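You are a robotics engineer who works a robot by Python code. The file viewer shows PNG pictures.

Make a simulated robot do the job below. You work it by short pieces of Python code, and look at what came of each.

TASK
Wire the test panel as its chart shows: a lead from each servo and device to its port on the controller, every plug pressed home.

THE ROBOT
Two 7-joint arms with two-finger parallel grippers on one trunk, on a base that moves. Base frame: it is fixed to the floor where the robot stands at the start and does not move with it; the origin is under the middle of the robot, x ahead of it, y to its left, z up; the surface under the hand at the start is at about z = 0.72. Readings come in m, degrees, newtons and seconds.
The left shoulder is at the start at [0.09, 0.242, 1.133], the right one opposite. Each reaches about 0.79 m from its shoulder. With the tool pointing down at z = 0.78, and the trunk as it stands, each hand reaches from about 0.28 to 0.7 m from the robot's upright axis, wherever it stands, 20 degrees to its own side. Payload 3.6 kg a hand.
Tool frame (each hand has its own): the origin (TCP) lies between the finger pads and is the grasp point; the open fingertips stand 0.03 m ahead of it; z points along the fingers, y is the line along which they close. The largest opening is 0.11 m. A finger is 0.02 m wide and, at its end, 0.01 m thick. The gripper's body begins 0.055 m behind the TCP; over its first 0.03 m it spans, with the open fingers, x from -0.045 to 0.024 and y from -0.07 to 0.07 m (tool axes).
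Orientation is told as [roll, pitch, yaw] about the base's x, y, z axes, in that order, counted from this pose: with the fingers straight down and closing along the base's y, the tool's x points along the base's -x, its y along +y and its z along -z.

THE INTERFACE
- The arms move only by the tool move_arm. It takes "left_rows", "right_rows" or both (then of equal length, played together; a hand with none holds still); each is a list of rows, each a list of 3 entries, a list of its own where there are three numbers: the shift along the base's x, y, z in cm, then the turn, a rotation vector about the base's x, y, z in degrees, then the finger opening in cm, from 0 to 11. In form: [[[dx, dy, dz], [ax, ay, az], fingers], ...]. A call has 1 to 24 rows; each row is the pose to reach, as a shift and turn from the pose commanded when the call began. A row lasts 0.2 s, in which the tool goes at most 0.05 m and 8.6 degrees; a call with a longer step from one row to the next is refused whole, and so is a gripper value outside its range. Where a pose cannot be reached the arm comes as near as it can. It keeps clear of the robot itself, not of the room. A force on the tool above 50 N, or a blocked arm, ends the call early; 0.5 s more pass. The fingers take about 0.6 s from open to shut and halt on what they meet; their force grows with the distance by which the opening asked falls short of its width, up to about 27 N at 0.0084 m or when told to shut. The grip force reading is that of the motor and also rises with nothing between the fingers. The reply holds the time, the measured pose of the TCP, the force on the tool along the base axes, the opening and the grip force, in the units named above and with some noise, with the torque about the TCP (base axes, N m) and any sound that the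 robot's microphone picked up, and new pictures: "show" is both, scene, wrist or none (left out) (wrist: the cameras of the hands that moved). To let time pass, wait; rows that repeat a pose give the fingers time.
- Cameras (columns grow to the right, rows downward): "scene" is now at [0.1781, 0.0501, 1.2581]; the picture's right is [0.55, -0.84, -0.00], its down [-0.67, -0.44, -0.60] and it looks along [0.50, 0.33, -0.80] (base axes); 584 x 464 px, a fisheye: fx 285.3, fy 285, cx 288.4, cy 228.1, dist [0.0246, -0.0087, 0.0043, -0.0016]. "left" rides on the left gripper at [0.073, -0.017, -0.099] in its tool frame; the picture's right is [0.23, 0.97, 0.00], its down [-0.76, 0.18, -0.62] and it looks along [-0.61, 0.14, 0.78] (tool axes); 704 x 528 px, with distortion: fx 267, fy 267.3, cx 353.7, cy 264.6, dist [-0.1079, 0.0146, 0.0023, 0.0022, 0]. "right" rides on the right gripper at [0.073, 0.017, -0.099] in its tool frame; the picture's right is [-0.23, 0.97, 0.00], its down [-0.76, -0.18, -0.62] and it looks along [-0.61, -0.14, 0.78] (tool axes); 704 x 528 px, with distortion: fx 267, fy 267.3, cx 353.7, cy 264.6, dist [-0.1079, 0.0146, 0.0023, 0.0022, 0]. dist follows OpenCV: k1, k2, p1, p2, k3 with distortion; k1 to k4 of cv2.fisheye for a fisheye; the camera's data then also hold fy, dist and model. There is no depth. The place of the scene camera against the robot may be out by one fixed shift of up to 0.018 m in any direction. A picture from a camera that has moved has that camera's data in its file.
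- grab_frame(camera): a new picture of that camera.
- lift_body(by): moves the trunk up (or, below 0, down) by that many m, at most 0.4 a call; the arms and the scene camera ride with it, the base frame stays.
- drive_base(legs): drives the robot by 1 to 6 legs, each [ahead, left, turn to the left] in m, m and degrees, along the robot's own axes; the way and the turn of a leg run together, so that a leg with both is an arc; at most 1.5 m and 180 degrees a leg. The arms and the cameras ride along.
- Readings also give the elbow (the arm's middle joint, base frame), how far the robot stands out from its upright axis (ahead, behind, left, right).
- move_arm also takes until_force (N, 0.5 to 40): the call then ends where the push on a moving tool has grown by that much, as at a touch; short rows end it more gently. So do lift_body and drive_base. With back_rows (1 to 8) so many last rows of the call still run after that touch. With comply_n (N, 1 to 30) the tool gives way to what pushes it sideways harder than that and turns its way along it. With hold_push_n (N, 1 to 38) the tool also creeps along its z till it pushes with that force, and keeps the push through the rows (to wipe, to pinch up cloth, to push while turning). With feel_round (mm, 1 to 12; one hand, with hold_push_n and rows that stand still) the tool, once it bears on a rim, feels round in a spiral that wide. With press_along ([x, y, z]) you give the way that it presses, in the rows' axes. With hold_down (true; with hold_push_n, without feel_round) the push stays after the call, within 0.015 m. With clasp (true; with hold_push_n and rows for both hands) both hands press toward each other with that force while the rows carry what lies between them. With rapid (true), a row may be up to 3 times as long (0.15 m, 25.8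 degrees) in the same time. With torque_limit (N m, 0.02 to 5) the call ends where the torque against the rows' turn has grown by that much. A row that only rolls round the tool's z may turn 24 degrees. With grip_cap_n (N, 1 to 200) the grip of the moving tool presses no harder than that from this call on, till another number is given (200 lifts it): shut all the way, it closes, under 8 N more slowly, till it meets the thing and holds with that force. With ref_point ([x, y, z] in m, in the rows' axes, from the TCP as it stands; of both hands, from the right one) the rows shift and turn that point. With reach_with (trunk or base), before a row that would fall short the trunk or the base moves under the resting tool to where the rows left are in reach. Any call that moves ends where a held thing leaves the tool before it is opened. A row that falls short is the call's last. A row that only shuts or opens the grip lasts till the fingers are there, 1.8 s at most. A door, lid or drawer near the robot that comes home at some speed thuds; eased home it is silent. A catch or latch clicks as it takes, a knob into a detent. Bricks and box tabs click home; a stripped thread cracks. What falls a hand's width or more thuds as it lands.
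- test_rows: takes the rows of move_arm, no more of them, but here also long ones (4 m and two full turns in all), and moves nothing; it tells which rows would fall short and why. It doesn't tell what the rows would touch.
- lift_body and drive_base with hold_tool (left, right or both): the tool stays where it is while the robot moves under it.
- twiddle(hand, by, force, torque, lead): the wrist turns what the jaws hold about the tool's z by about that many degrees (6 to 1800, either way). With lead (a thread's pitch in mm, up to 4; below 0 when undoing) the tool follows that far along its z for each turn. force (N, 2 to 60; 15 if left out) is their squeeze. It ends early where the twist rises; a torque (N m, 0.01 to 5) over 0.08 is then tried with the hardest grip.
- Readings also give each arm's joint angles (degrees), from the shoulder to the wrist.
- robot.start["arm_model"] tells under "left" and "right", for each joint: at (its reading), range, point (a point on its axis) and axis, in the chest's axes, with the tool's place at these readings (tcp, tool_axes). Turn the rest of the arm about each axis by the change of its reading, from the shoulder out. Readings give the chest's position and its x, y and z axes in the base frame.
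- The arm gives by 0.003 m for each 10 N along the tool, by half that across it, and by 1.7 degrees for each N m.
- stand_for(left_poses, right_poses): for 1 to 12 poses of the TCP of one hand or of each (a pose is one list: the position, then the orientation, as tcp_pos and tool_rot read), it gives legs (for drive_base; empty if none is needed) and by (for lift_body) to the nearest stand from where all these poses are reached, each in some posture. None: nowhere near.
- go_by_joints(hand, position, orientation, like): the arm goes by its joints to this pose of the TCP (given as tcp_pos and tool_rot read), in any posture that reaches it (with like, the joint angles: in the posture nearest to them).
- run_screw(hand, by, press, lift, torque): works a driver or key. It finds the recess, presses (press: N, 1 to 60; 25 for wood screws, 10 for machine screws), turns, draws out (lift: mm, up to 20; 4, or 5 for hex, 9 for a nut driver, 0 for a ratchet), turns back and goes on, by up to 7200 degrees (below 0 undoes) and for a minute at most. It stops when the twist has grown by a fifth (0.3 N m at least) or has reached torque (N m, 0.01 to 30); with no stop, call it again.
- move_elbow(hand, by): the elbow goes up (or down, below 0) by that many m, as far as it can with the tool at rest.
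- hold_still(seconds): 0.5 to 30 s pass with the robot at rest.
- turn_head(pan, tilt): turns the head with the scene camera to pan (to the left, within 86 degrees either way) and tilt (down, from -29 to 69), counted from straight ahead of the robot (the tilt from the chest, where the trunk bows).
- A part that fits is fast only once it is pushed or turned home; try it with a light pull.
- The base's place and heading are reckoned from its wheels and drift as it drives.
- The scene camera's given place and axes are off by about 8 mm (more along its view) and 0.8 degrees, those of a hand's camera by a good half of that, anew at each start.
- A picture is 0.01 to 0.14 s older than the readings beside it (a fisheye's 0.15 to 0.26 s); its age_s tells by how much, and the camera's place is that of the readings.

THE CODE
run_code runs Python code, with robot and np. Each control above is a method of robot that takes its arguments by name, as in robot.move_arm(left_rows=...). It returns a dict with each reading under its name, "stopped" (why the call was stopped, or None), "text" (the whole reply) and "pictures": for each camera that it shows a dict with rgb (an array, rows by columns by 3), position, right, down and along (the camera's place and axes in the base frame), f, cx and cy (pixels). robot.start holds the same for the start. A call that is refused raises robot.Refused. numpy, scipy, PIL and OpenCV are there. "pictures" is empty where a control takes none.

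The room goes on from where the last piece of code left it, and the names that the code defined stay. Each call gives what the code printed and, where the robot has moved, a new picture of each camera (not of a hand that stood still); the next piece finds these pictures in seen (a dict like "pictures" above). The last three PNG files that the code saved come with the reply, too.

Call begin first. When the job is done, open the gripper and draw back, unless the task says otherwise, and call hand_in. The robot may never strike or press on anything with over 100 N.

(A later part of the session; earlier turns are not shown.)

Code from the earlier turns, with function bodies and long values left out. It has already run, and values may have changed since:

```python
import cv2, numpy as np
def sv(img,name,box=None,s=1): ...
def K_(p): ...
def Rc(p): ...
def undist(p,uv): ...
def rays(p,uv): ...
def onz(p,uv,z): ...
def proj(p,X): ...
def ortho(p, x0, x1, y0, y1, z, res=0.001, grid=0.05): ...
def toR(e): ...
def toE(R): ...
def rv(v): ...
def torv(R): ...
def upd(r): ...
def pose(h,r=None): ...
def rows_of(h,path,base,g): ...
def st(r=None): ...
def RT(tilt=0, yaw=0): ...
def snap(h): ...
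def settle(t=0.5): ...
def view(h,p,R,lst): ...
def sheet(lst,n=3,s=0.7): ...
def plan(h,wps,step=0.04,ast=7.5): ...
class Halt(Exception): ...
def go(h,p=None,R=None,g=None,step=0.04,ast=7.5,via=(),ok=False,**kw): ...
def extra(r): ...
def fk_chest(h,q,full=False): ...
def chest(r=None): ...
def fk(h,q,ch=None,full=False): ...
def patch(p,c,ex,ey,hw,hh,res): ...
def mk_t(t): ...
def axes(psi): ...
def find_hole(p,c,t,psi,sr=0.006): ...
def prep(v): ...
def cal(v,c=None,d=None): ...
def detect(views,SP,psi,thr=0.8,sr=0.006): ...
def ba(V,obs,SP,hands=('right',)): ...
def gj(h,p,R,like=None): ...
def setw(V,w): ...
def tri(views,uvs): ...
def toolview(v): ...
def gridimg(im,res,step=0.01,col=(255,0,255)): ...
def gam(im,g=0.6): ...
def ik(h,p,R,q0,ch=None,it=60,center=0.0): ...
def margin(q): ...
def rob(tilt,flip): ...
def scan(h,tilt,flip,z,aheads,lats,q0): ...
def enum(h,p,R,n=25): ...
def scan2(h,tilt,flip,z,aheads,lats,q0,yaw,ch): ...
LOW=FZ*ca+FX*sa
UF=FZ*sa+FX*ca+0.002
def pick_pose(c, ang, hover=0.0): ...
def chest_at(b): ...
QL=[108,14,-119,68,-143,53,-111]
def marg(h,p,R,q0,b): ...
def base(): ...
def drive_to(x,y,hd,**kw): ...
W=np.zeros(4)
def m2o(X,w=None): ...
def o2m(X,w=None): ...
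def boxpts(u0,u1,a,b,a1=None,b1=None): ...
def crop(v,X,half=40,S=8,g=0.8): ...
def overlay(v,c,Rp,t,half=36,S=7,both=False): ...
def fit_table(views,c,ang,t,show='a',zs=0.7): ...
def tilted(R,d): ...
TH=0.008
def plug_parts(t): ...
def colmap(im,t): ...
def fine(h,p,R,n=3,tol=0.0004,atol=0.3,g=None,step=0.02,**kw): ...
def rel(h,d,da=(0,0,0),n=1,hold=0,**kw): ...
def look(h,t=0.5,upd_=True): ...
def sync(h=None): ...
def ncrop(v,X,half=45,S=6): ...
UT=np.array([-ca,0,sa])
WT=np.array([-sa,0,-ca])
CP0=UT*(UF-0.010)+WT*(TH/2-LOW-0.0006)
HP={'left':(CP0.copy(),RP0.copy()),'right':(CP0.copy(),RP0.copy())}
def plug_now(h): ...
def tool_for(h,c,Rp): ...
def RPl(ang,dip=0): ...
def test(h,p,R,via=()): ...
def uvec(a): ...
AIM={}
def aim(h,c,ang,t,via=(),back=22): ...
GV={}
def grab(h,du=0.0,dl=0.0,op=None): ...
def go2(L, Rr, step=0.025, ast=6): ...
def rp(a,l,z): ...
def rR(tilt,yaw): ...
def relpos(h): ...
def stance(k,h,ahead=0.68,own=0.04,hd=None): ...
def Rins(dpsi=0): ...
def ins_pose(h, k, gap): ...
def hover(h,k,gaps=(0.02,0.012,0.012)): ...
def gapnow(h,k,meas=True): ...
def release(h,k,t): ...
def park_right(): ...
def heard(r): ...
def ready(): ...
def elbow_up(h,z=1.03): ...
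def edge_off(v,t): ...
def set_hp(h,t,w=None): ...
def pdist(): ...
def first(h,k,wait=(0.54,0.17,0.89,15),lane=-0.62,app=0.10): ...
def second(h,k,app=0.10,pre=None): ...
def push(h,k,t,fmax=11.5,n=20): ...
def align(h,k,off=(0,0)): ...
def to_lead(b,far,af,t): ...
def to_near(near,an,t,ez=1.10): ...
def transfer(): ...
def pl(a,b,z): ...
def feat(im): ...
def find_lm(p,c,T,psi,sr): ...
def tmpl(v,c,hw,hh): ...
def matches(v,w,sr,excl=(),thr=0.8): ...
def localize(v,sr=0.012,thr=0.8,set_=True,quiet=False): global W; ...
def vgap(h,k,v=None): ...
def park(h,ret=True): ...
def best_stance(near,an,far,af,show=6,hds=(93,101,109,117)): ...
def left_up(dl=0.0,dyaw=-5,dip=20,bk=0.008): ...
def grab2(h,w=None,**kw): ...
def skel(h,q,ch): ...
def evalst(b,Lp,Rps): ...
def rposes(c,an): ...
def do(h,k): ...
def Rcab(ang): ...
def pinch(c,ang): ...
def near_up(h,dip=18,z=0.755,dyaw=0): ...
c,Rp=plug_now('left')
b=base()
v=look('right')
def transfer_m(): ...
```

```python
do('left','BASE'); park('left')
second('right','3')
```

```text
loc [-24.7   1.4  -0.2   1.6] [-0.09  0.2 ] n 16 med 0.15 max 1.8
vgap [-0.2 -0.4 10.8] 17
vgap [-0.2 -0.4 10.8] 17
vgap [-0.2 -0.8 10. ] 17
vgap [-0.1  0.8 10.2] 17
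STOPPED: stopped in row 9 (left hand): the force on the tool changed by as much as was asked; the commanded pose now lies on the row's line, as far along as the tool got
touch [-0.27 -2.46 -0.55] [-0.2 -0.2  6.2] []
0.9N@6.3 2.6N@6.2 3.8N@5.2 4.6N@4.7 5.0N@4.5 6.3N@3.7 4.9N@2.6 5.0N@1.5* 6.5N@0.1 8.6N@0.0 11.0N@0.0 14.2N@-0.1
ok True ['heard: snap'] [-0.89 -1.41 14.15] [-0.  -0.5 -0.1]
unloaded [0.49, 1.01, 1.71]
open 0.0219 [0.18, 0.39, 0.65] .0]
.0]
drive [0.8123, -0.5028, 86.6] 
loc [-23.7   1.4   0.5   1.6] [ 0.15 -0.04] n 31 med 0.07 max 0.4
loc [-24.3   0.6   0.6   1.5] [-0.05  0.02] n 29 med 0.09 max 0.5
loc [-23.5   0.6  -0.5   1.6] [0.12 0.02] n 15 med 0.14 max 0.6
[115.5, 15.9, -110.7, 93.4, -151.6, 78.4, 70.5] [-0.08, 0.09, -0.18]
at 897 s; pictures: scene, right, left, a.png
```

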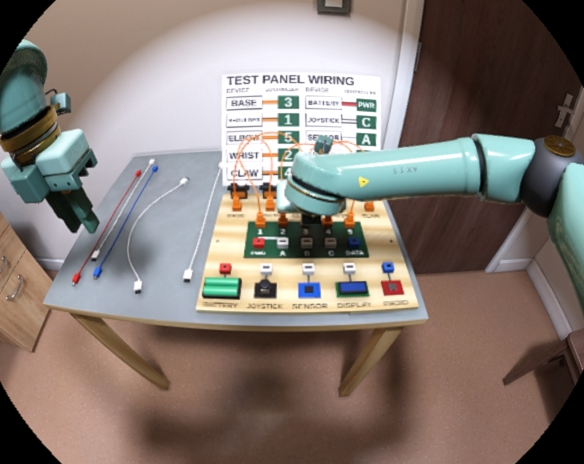

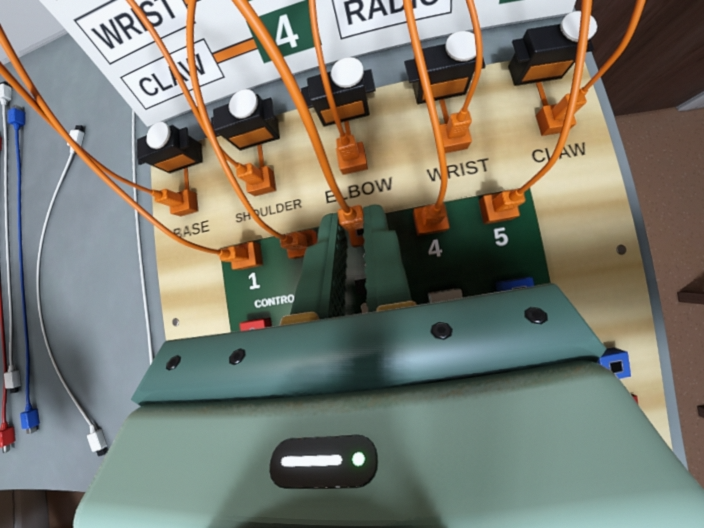

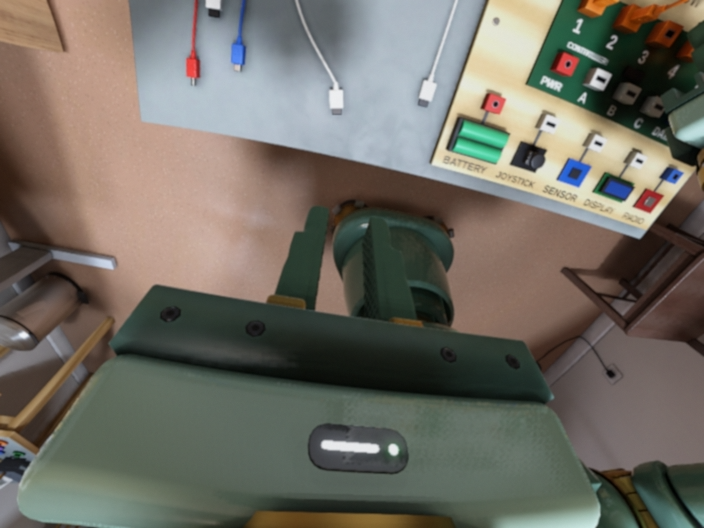

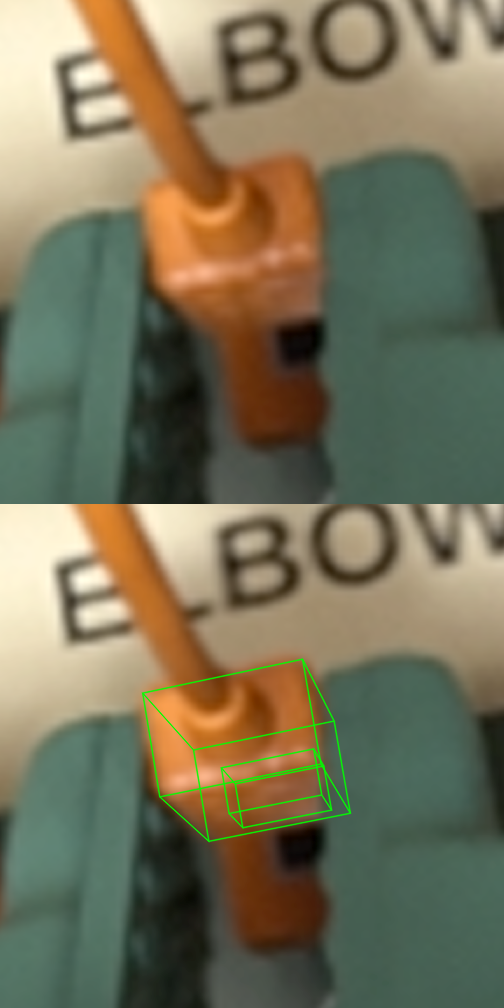

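```python
do('right','3'); park('right'); s=snap('scene'); sv(s,'b',(160,60,440,340),4)
ready()
for b in [(0.53,-0.29,95),(0.55,-0.29,97),(0.51,-0.305,93)]:
    print(b,np.hypot(b[0]-0.36,b[1]-0.025),marg('left',*pick_pose((0.503,0.48),84),QL,b),evalst(b,tool_for('left',[0.495,0.47,0.76],RPl(80,20)),rposes((0.463,0.078),-95)))
```

```text
loc [-23.6  -0.4   0.4   1.9] [0.01 0.04] n 15 med 0.11 max 0.7
vgap [ 0.8 -0.7 11.5] 16
vgap [-0.6 -0.5 10.9] 15
vgap [ 0.4  0.1 11.1] 16
vgap [ 0.3  0.  11.1] 16
STOPPED: stopped in row 9 (right hand): the force on the tool changed by as much as was asked; the commanded pose now lies on the row's line, as far along as the tool got
touch [1.16 1.02 0.06] [-0.8 -0.4  5.8] []
3.3N@5.7 3.6N@5.7 5.3N@5.4 5.0N@4.0 5.0N@3.8 5.8N@3.3 5.5N@1.4 4.7N@0.4* 7.2N@-0.7 6.8N@-0.7 11.2N@-0.8 13.0N@-0.8
ok True ['heard: snap'] [ 3.23 -1.7  12.97] [-0.3 -0.5 -0.8]
unloaded [-0.54, -0.25, 3.34]
open 0.022 [-0.51, 0.04, 0.83] 0.0]
0.0]
(0.53, -0.29, 95) 0.35794552658190887 (np.float64(19.888835875793664), array([ 105.,   -3., -118.,   55., -143.,   48., -112.])) [10, 37, 31, np.float64(0.093)]
(0.55, -0.29, 97) 0.36786546453832825 (np.float64(19.615196696587017), array([ 104.,   -3., -117.,   54., -142.,   46., -115.])) [7, 34, 30, np.float64(0.084)]
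(0.51, -0.305, 93) 0.3624913792078372 (np.float64(18.223626445115837), array([ 103.,   -5., -116.,   49., -141.,   47., -116.])) [4, 25, 30, np.float64(0.079)]
at 935 s; pictures: scene, right, left, a.png, b.png
```

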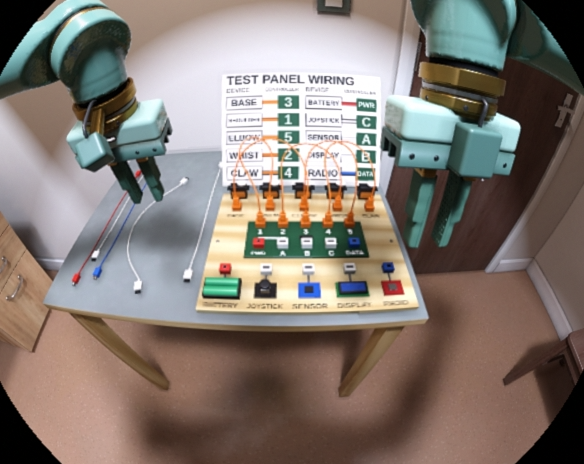

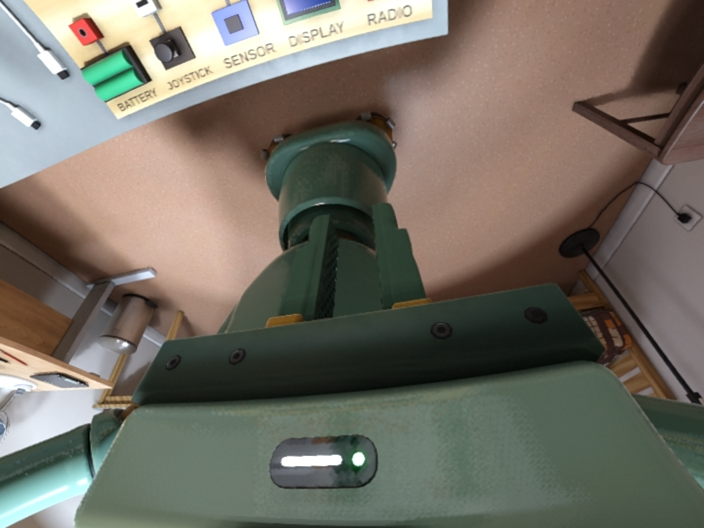

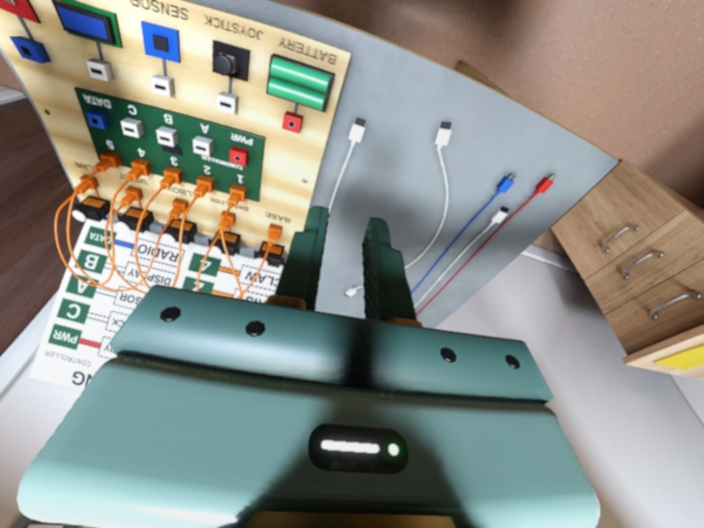

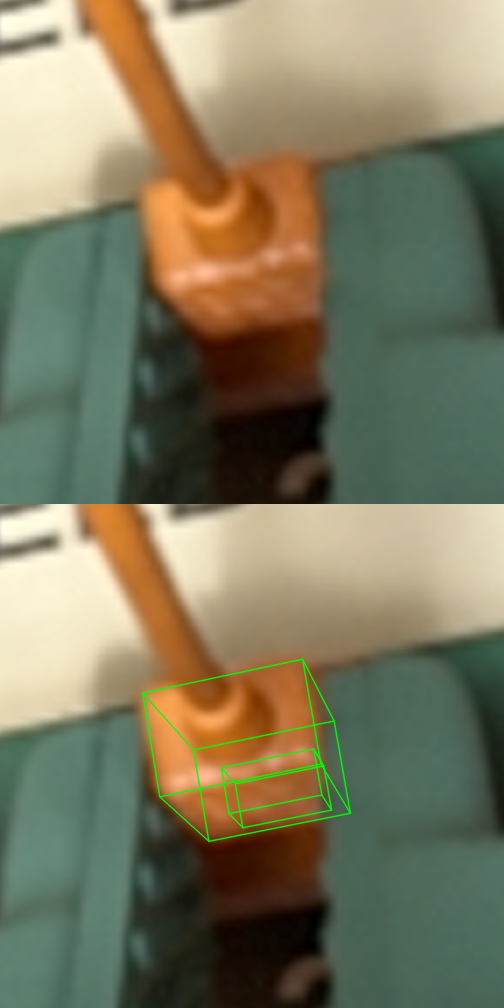

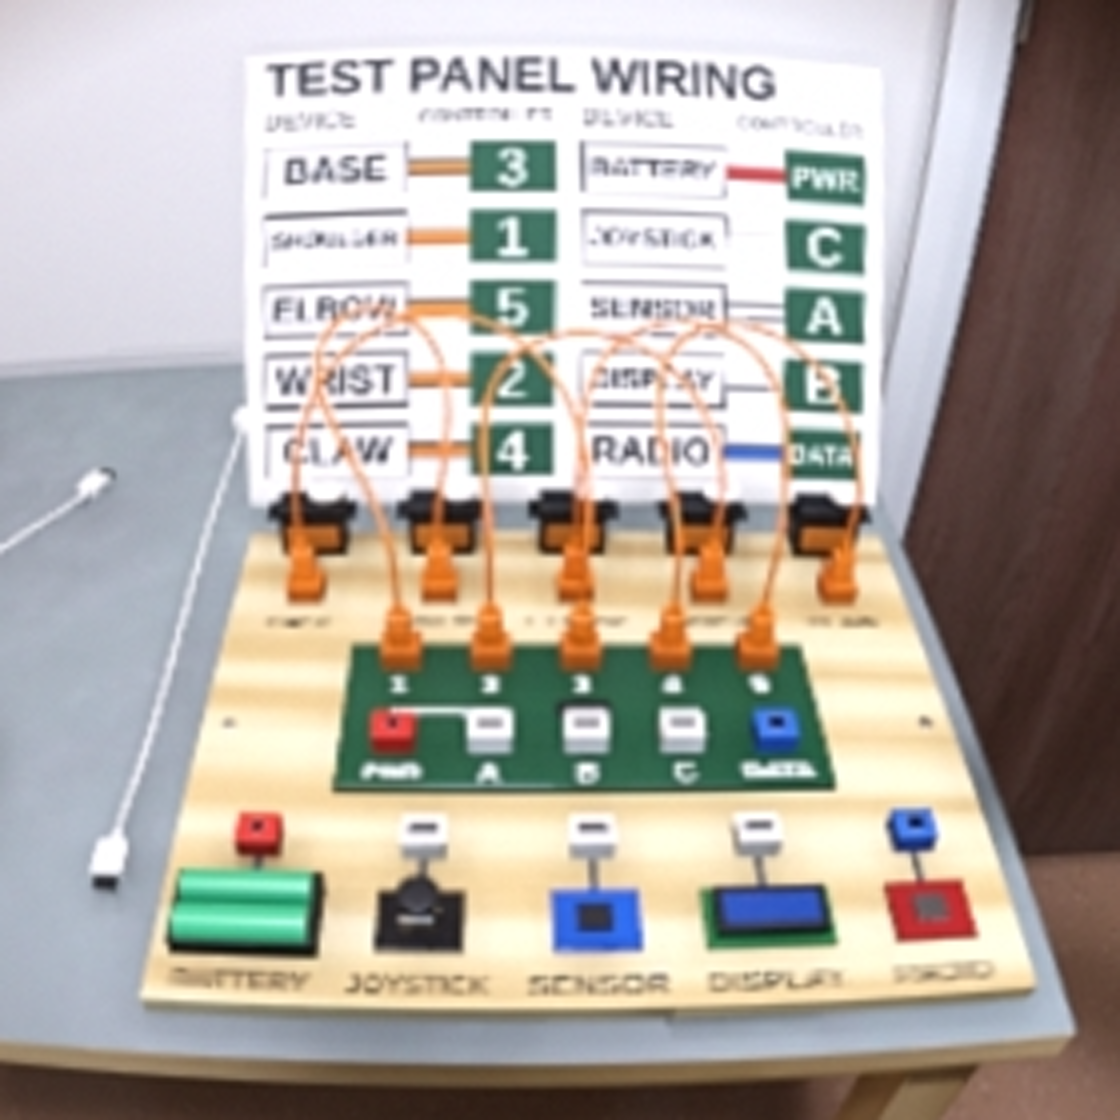

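```python
def to_lead(b,far,af,t,back=14):
    b=np.r_[m2o([b[0],b[1],0])[:2],b[2]+W[3]]; b0=base()
    drive_to(b[0],b0[1],b[2]); drive_to(*b)
    localize(look('right'))
    f=m2o([far[0],far[1],0])[:2]
    return aim('left',f,af+W[3],t,via=[(rp(0.64,0.10,0.90),None)],back=back)
to_lead((0.53,-0.28,94),(0.503,0.48),84,'b'); st()
```

```text
drive [0.5228, -0.5056, 95.3] 
drive [0.5208, -0.2893, 95.3] 
loc [-24.3   0.7  -0.2   1.5] [0.02 0.02] n 21 med 0.08 max 0.2
plug [0.4706 0.4738 0.7241] ang 85.9 score 0.927
plug [0.471  0.4744 0.7242] ang 86.0 score 0.859
[111.2, 0.4, -119.9, 64.9, -143.4, 52.1, -108.6]
left [0.4695, 0.4531, 0.7714] [0.4, -48.0, 85.6] F [0.6, -0.3, -0.7] gap 0.0447 0.0 q [111.2, 0.4, -119.9, 64.9, -143.4, 52.1, -108.6] el [0.2644, 0.1376, 1.0141]
right [0.6184, 0.1464, 0.9998] [0.0, -10.2, -84.2] F [-0.9, 0.1, 0.5] gap 0.022 0.1 q [139.9, 37.8, -94.2, 113.9, -92.0, 118.6, 36.5] el [0.897, 0.1099, 1.1514]
t 948.2 base [0.5209, -0.2894, 95.3] chest [0.51, -0.1717, 1.0265]
at 948 s; pictures: scene, right, left, a.png
```

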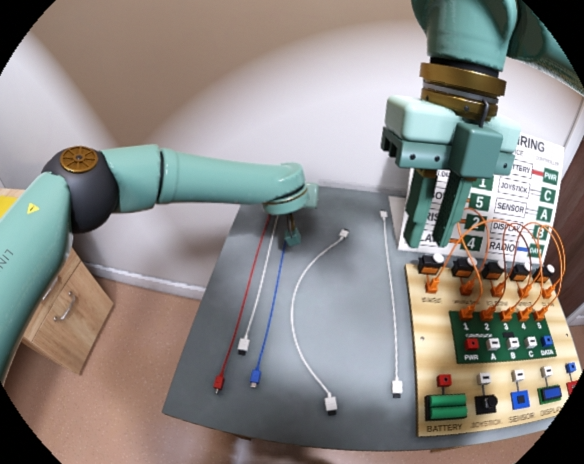

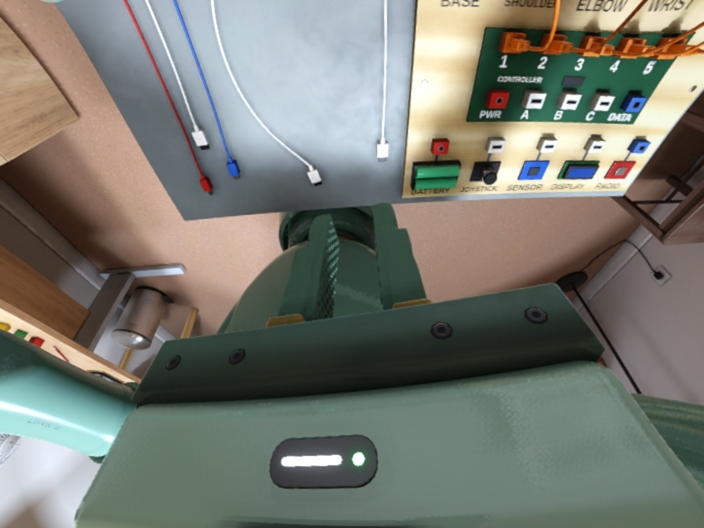

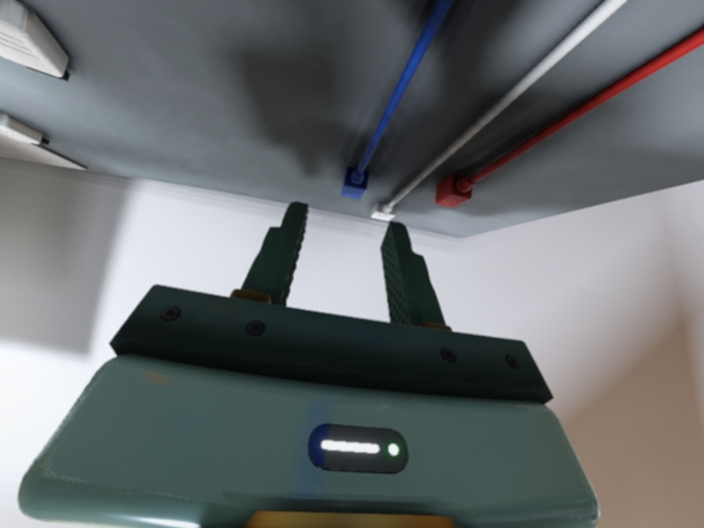

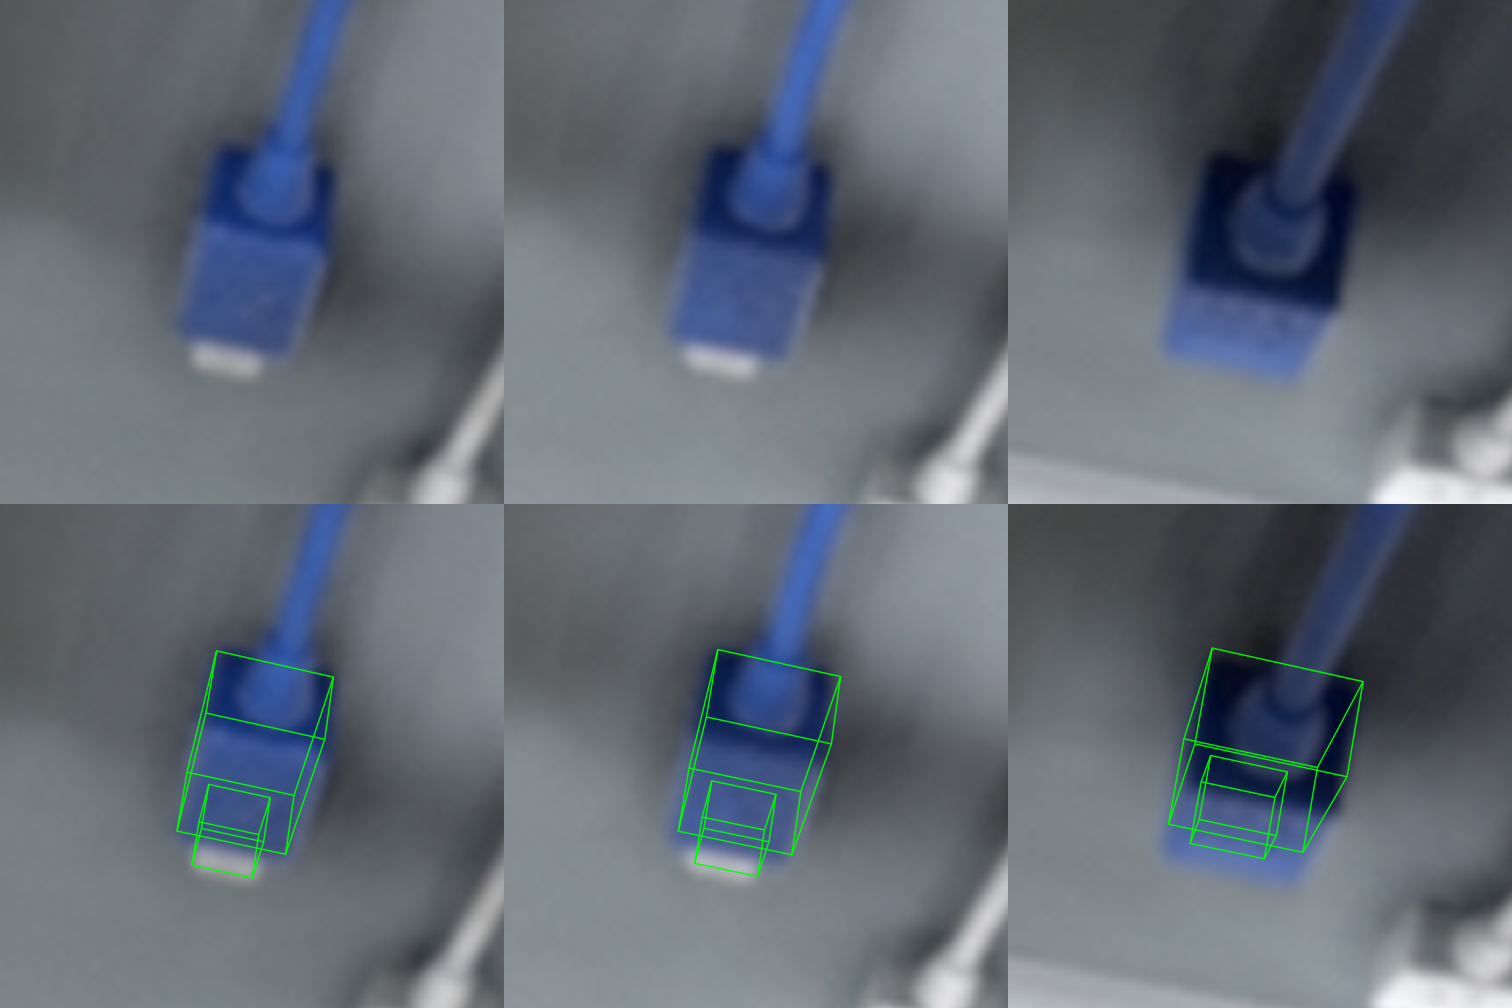

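```python
THS={'o':0.008,'w':0.008,'r':0.009,'b':0.010}
def set_type(t,th=None):
    global TH,CP0
    if th: THS[t]=th
    TH=THS[t]; CP0=UT*(UF-0.010)+WT*(TH/2-LOW-0.0006)
X,a,t,vs=AIM['left']
for th in (0.009,0.010,0.011):
    set_type('b',th); print(th); fit_table(vs,X[:2],a,'b',show=None,zs=0.15)
set_type('b',0.0102); X,a=fit_table(vs,X[:2],a,'b',zs=0.15); AIM['left']=(X,a,t,vs)
```

```text
0.009
plug [0.471  0.4738 0.7247] ang 85.9 score 0.878
0.01
plug [0.4711 0.473  0.7251] ang 85.9 score 0.893
0.011
plug [0.4711 0.472  0.7256] ang 85.7 score 0.900
plug [0.4711 0.4727 0.7252] ang 85.8 score 0.895
at 948 s; pictures: a.png
```

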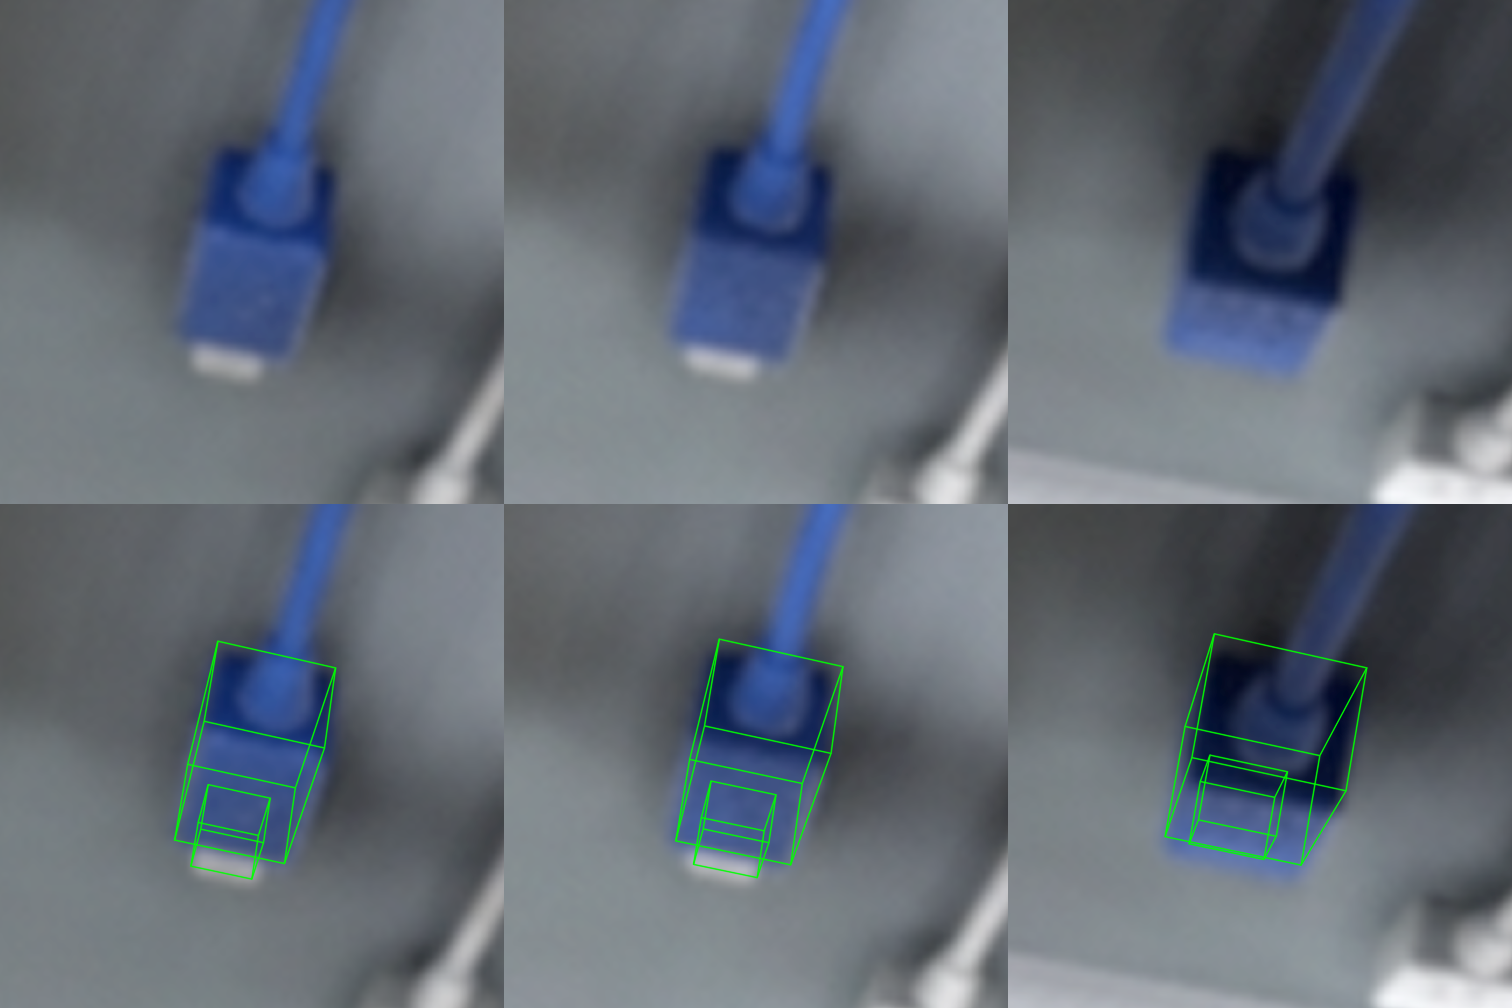

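```python
set_type('b',0.010)
grab2('left',du=0.001); left_up(0.0,-3,20,0.012)
to_near((0.463,0.076),-95,'b',ez=1.0)
```

```text
STOPPED: stopped in row 7 (left hand): the force on the tool changed by as much as was asked; the commanded pose now lies on the row's line, as far along as the tool got
touch dz 0.7 mm [0.92, 0.73, 1.45]
gap 0.0119 26.6 [-0.1, -0.1, 0.3]
[ 0.25 -2.1   0.5   0.8 ]
hp left [np.float64(0.5), np.float64(0.8)] 0.375
plug [0.442  0.0677 0.7251] ang -94.0 score 0.953
plug [0.4421 0.0681 0.7249] ang -94.2 score 0.917
[98.3, 7.1, -98.6, 85.5, -82.6, 100.4, 50.8]
[0.7284, 0.1724, 0.9611]
at 964 s; pictures: scene, right, left, b.png, a.png
```

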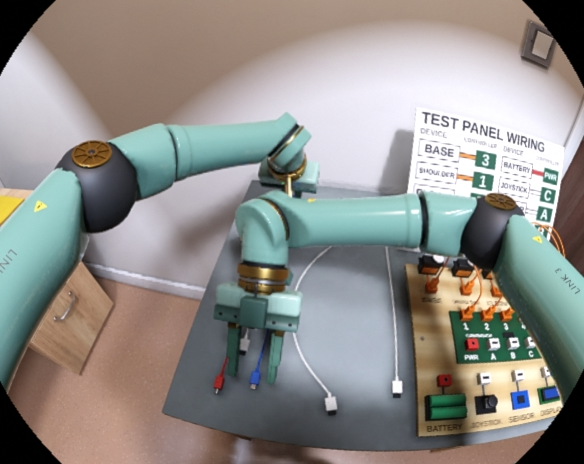

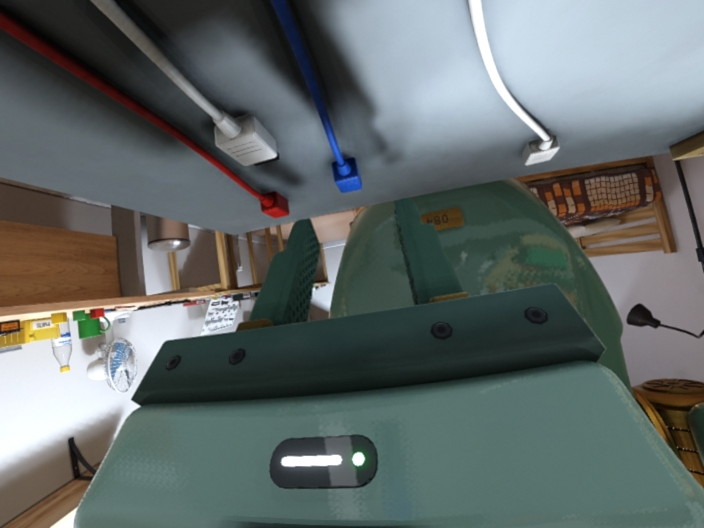

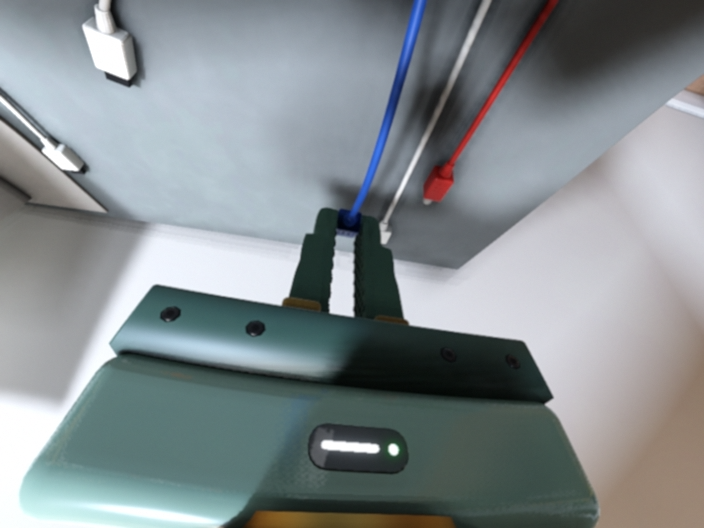

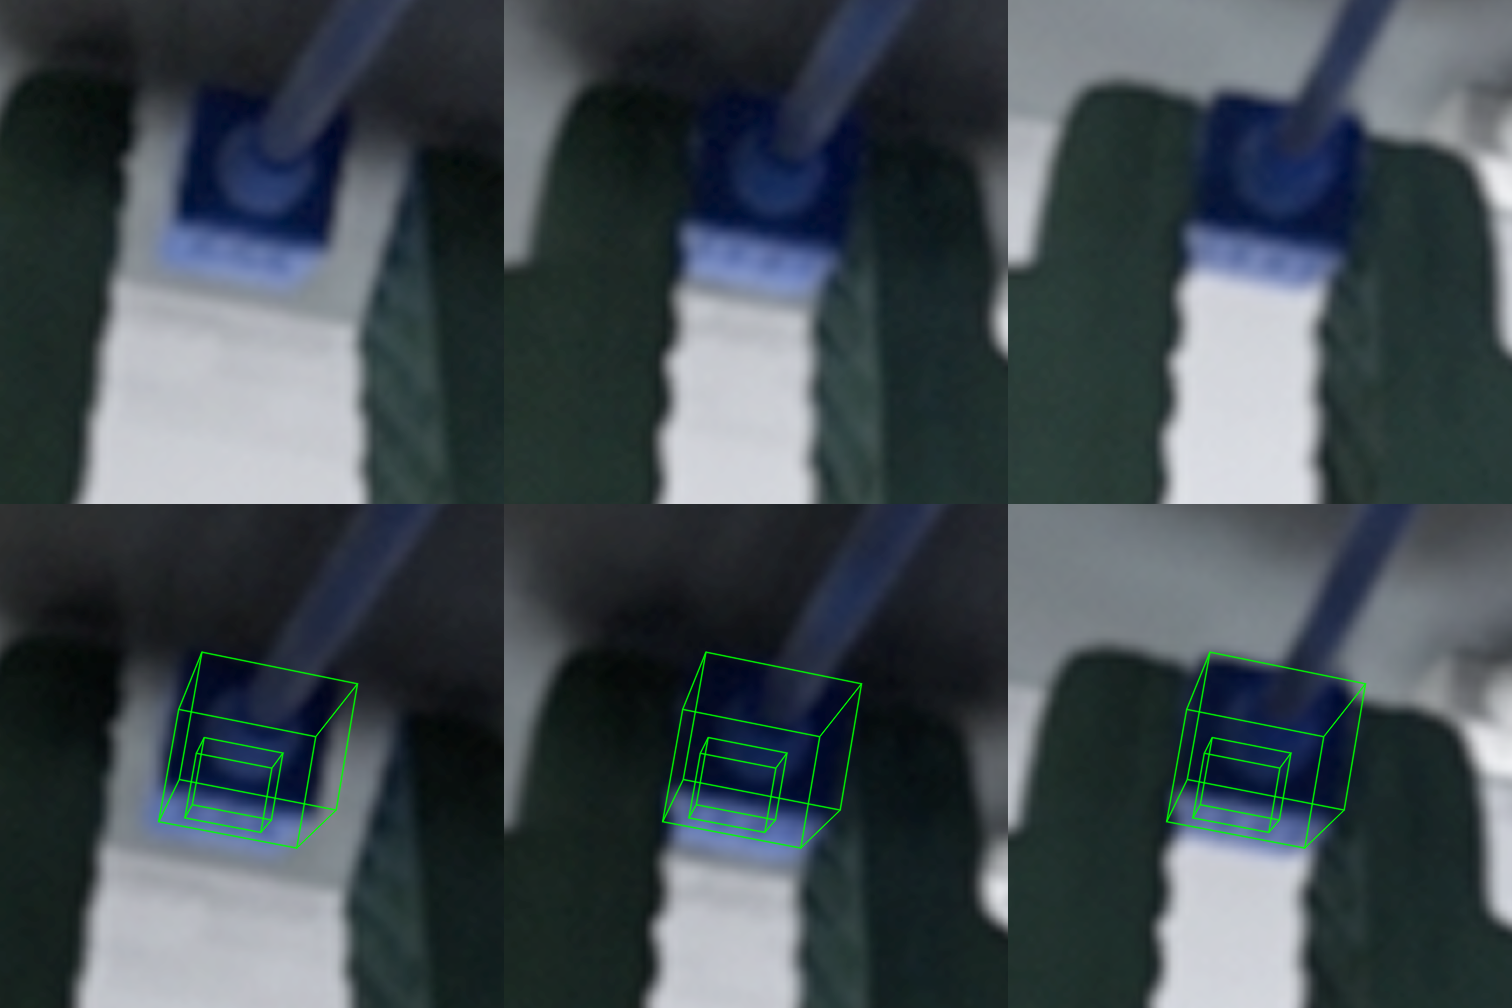

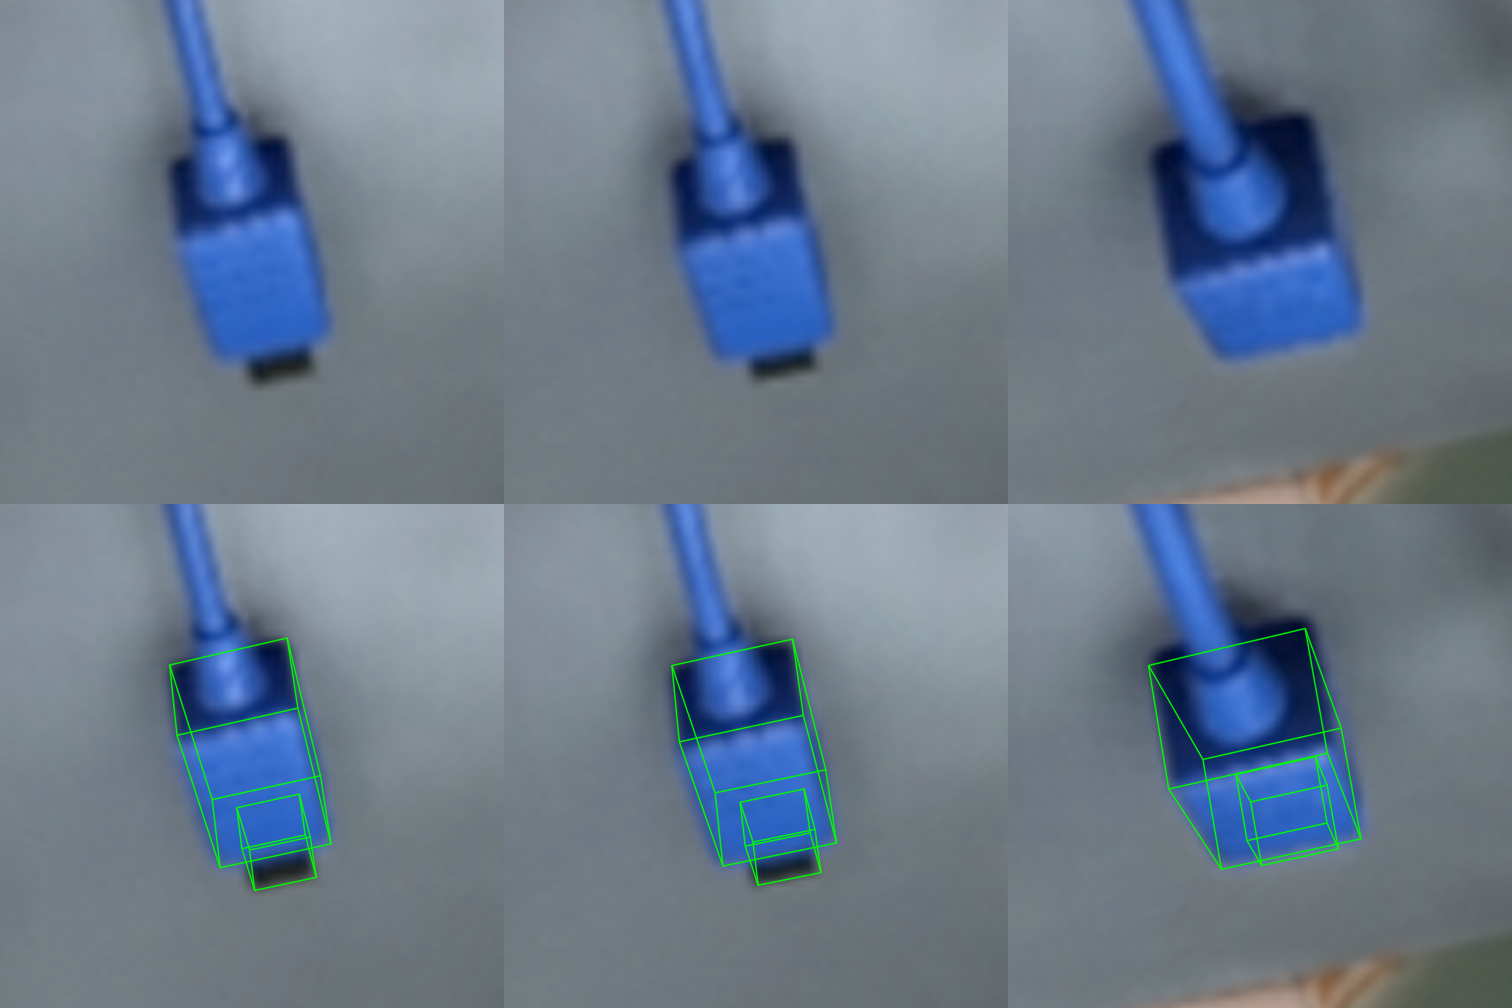

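```python
import inspect
print(base(), relpos('left'), relpos('right'))
v=snap('right'); sv(v['rgb'],'r.png')
v=snap('left'); sv(v['rgb'],'l.png')
v=snap('scene'); sv(v['rgb'],'s.png')
```

```text
[ 0.5209 -0.2894 95.3   ] [ 0.7407 -0.016   0.7872] [0.382  0.0426 0.772 ]
at 964 s; pictures: r.png.png, l.png.png, s.png.png
```

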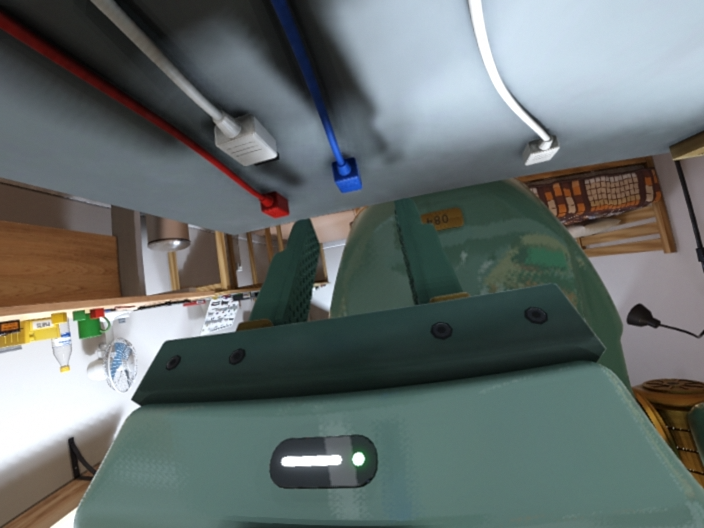

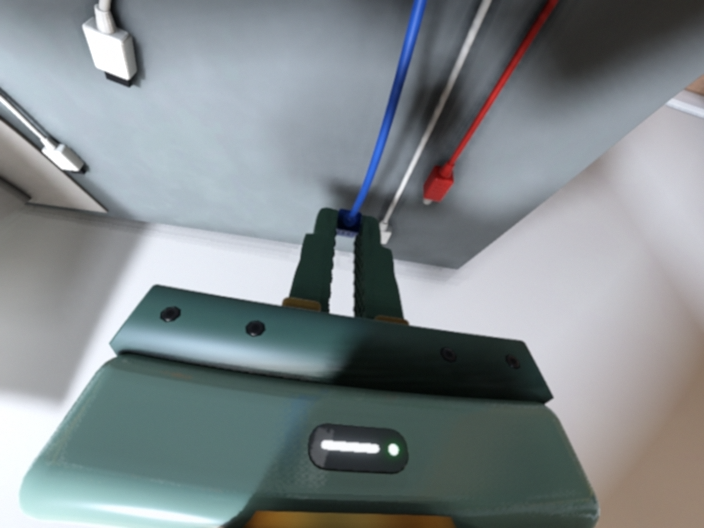

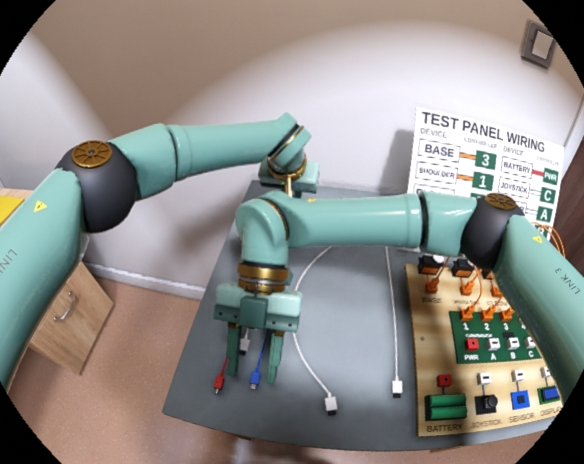

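```python
set_hp('left','b',0.6)
elbow_up('right',1.03)
grab2('right',du=0.0)
```

```text
hp left [np.float64(0.5), np.float64(0.8)] 0.6
elbow 0.9611 [0.7096, 0.181, 1.0208] [111.7, 2.8, -116.3, 85.4, -59.1, 86.7, 45.0]
STOPPED: stopped in row 8 (right hand): the force on the tool changed by as much as was asked; the commanded pose now lies on the row's line, as far along as the tool got
touch dz 0.5 mm [-0.56, -1.49, 2.19]
gap 0.012 27.1 [-0.2, 0.0, 2.2]
[0.   2.05 0.   1.8 ]
hp right [np.float64(0.0), np.float64(1.8)] 0.9
at 974 s; pictures: scene, right, b.png
```

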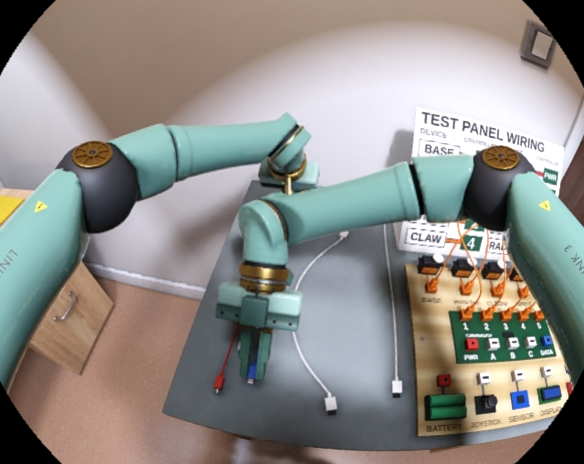

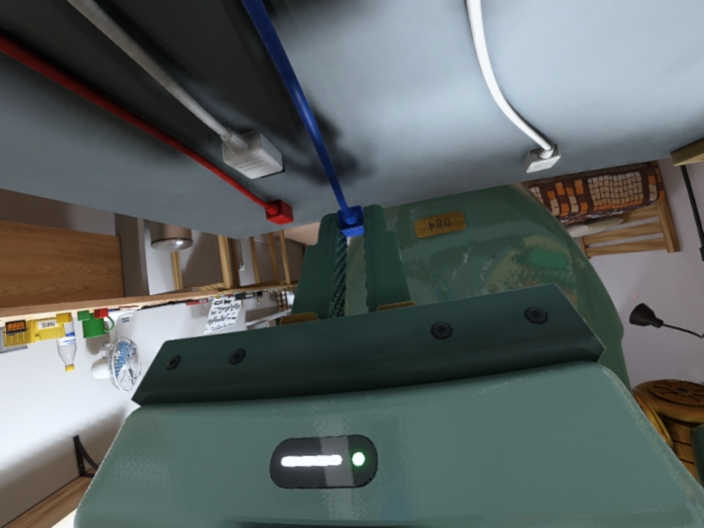

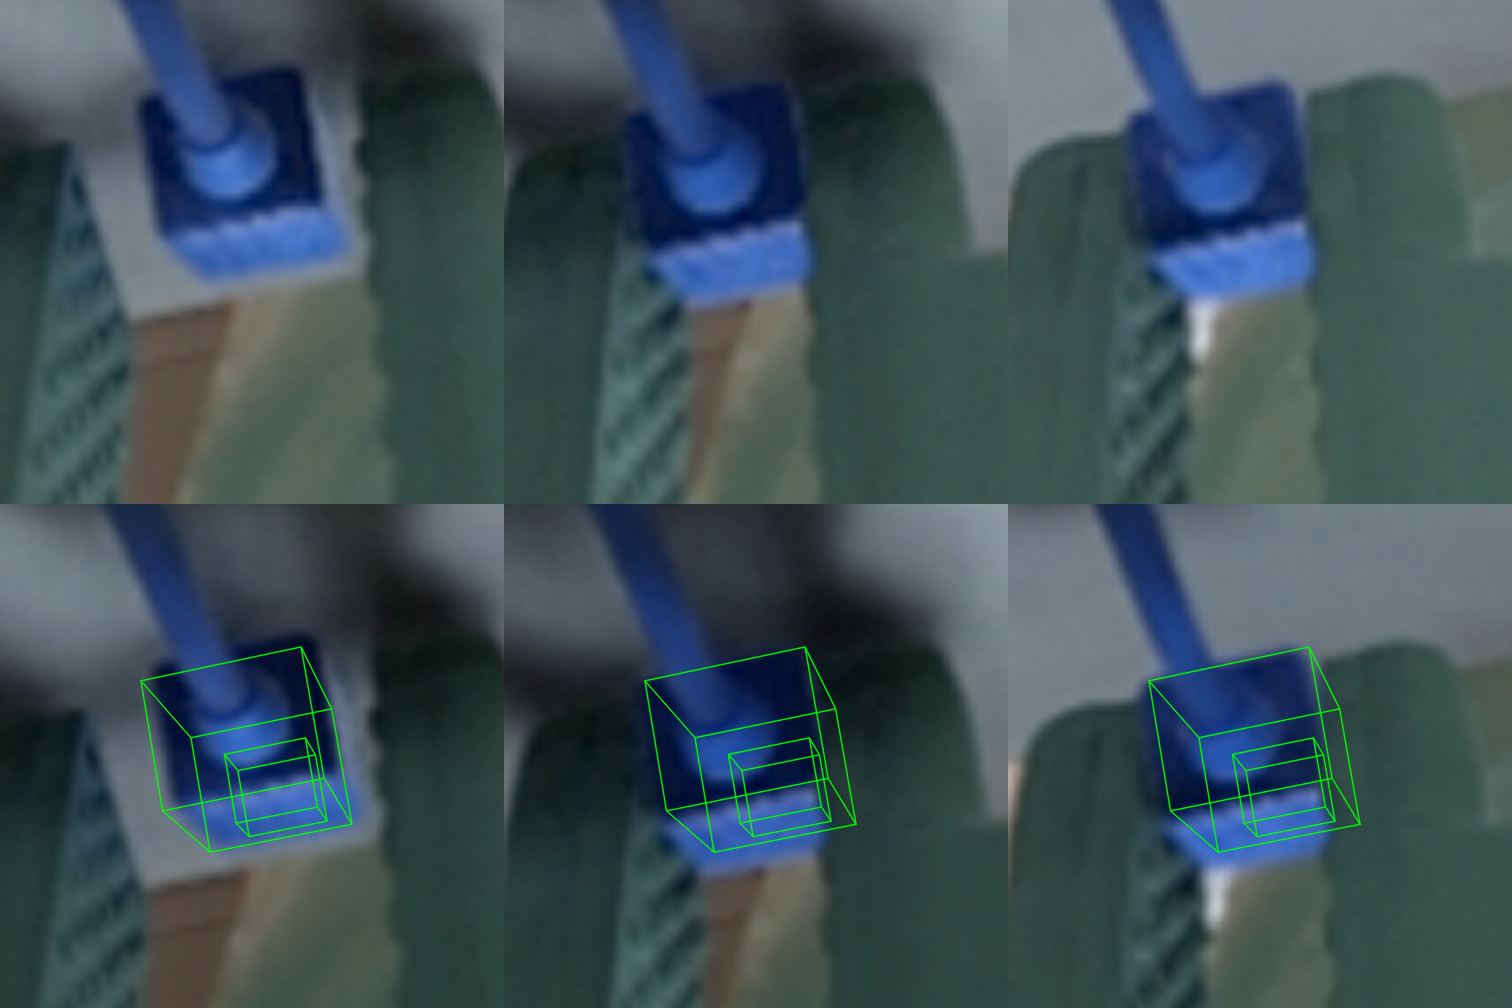

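```python
out=[]
for h in ('left','right'):
    for v in (GV[h][0],GV[h][2],snap(h)):
        print(h,edge_off(v,'b'))
    out.append(overlay(toolview(snap(h)),*HP[h],'b',half=26,S=10,both=True))
sv(np.hstack(out),'a')
```

```text
left [np.float64(0.2), np.float64(-2.1)]
left [np.float64(0.5), np.float64(0.8)]
left [np.float64(0.25), np.float64(-2.1)]
right [np.float64(-0.95), np.float64(-0.15)]
right [np.float64(0.0), np.float64(1.8)]
right [np.float64(0.0), np.float64(1.8)]
at 974 s; pictures: a.png
```

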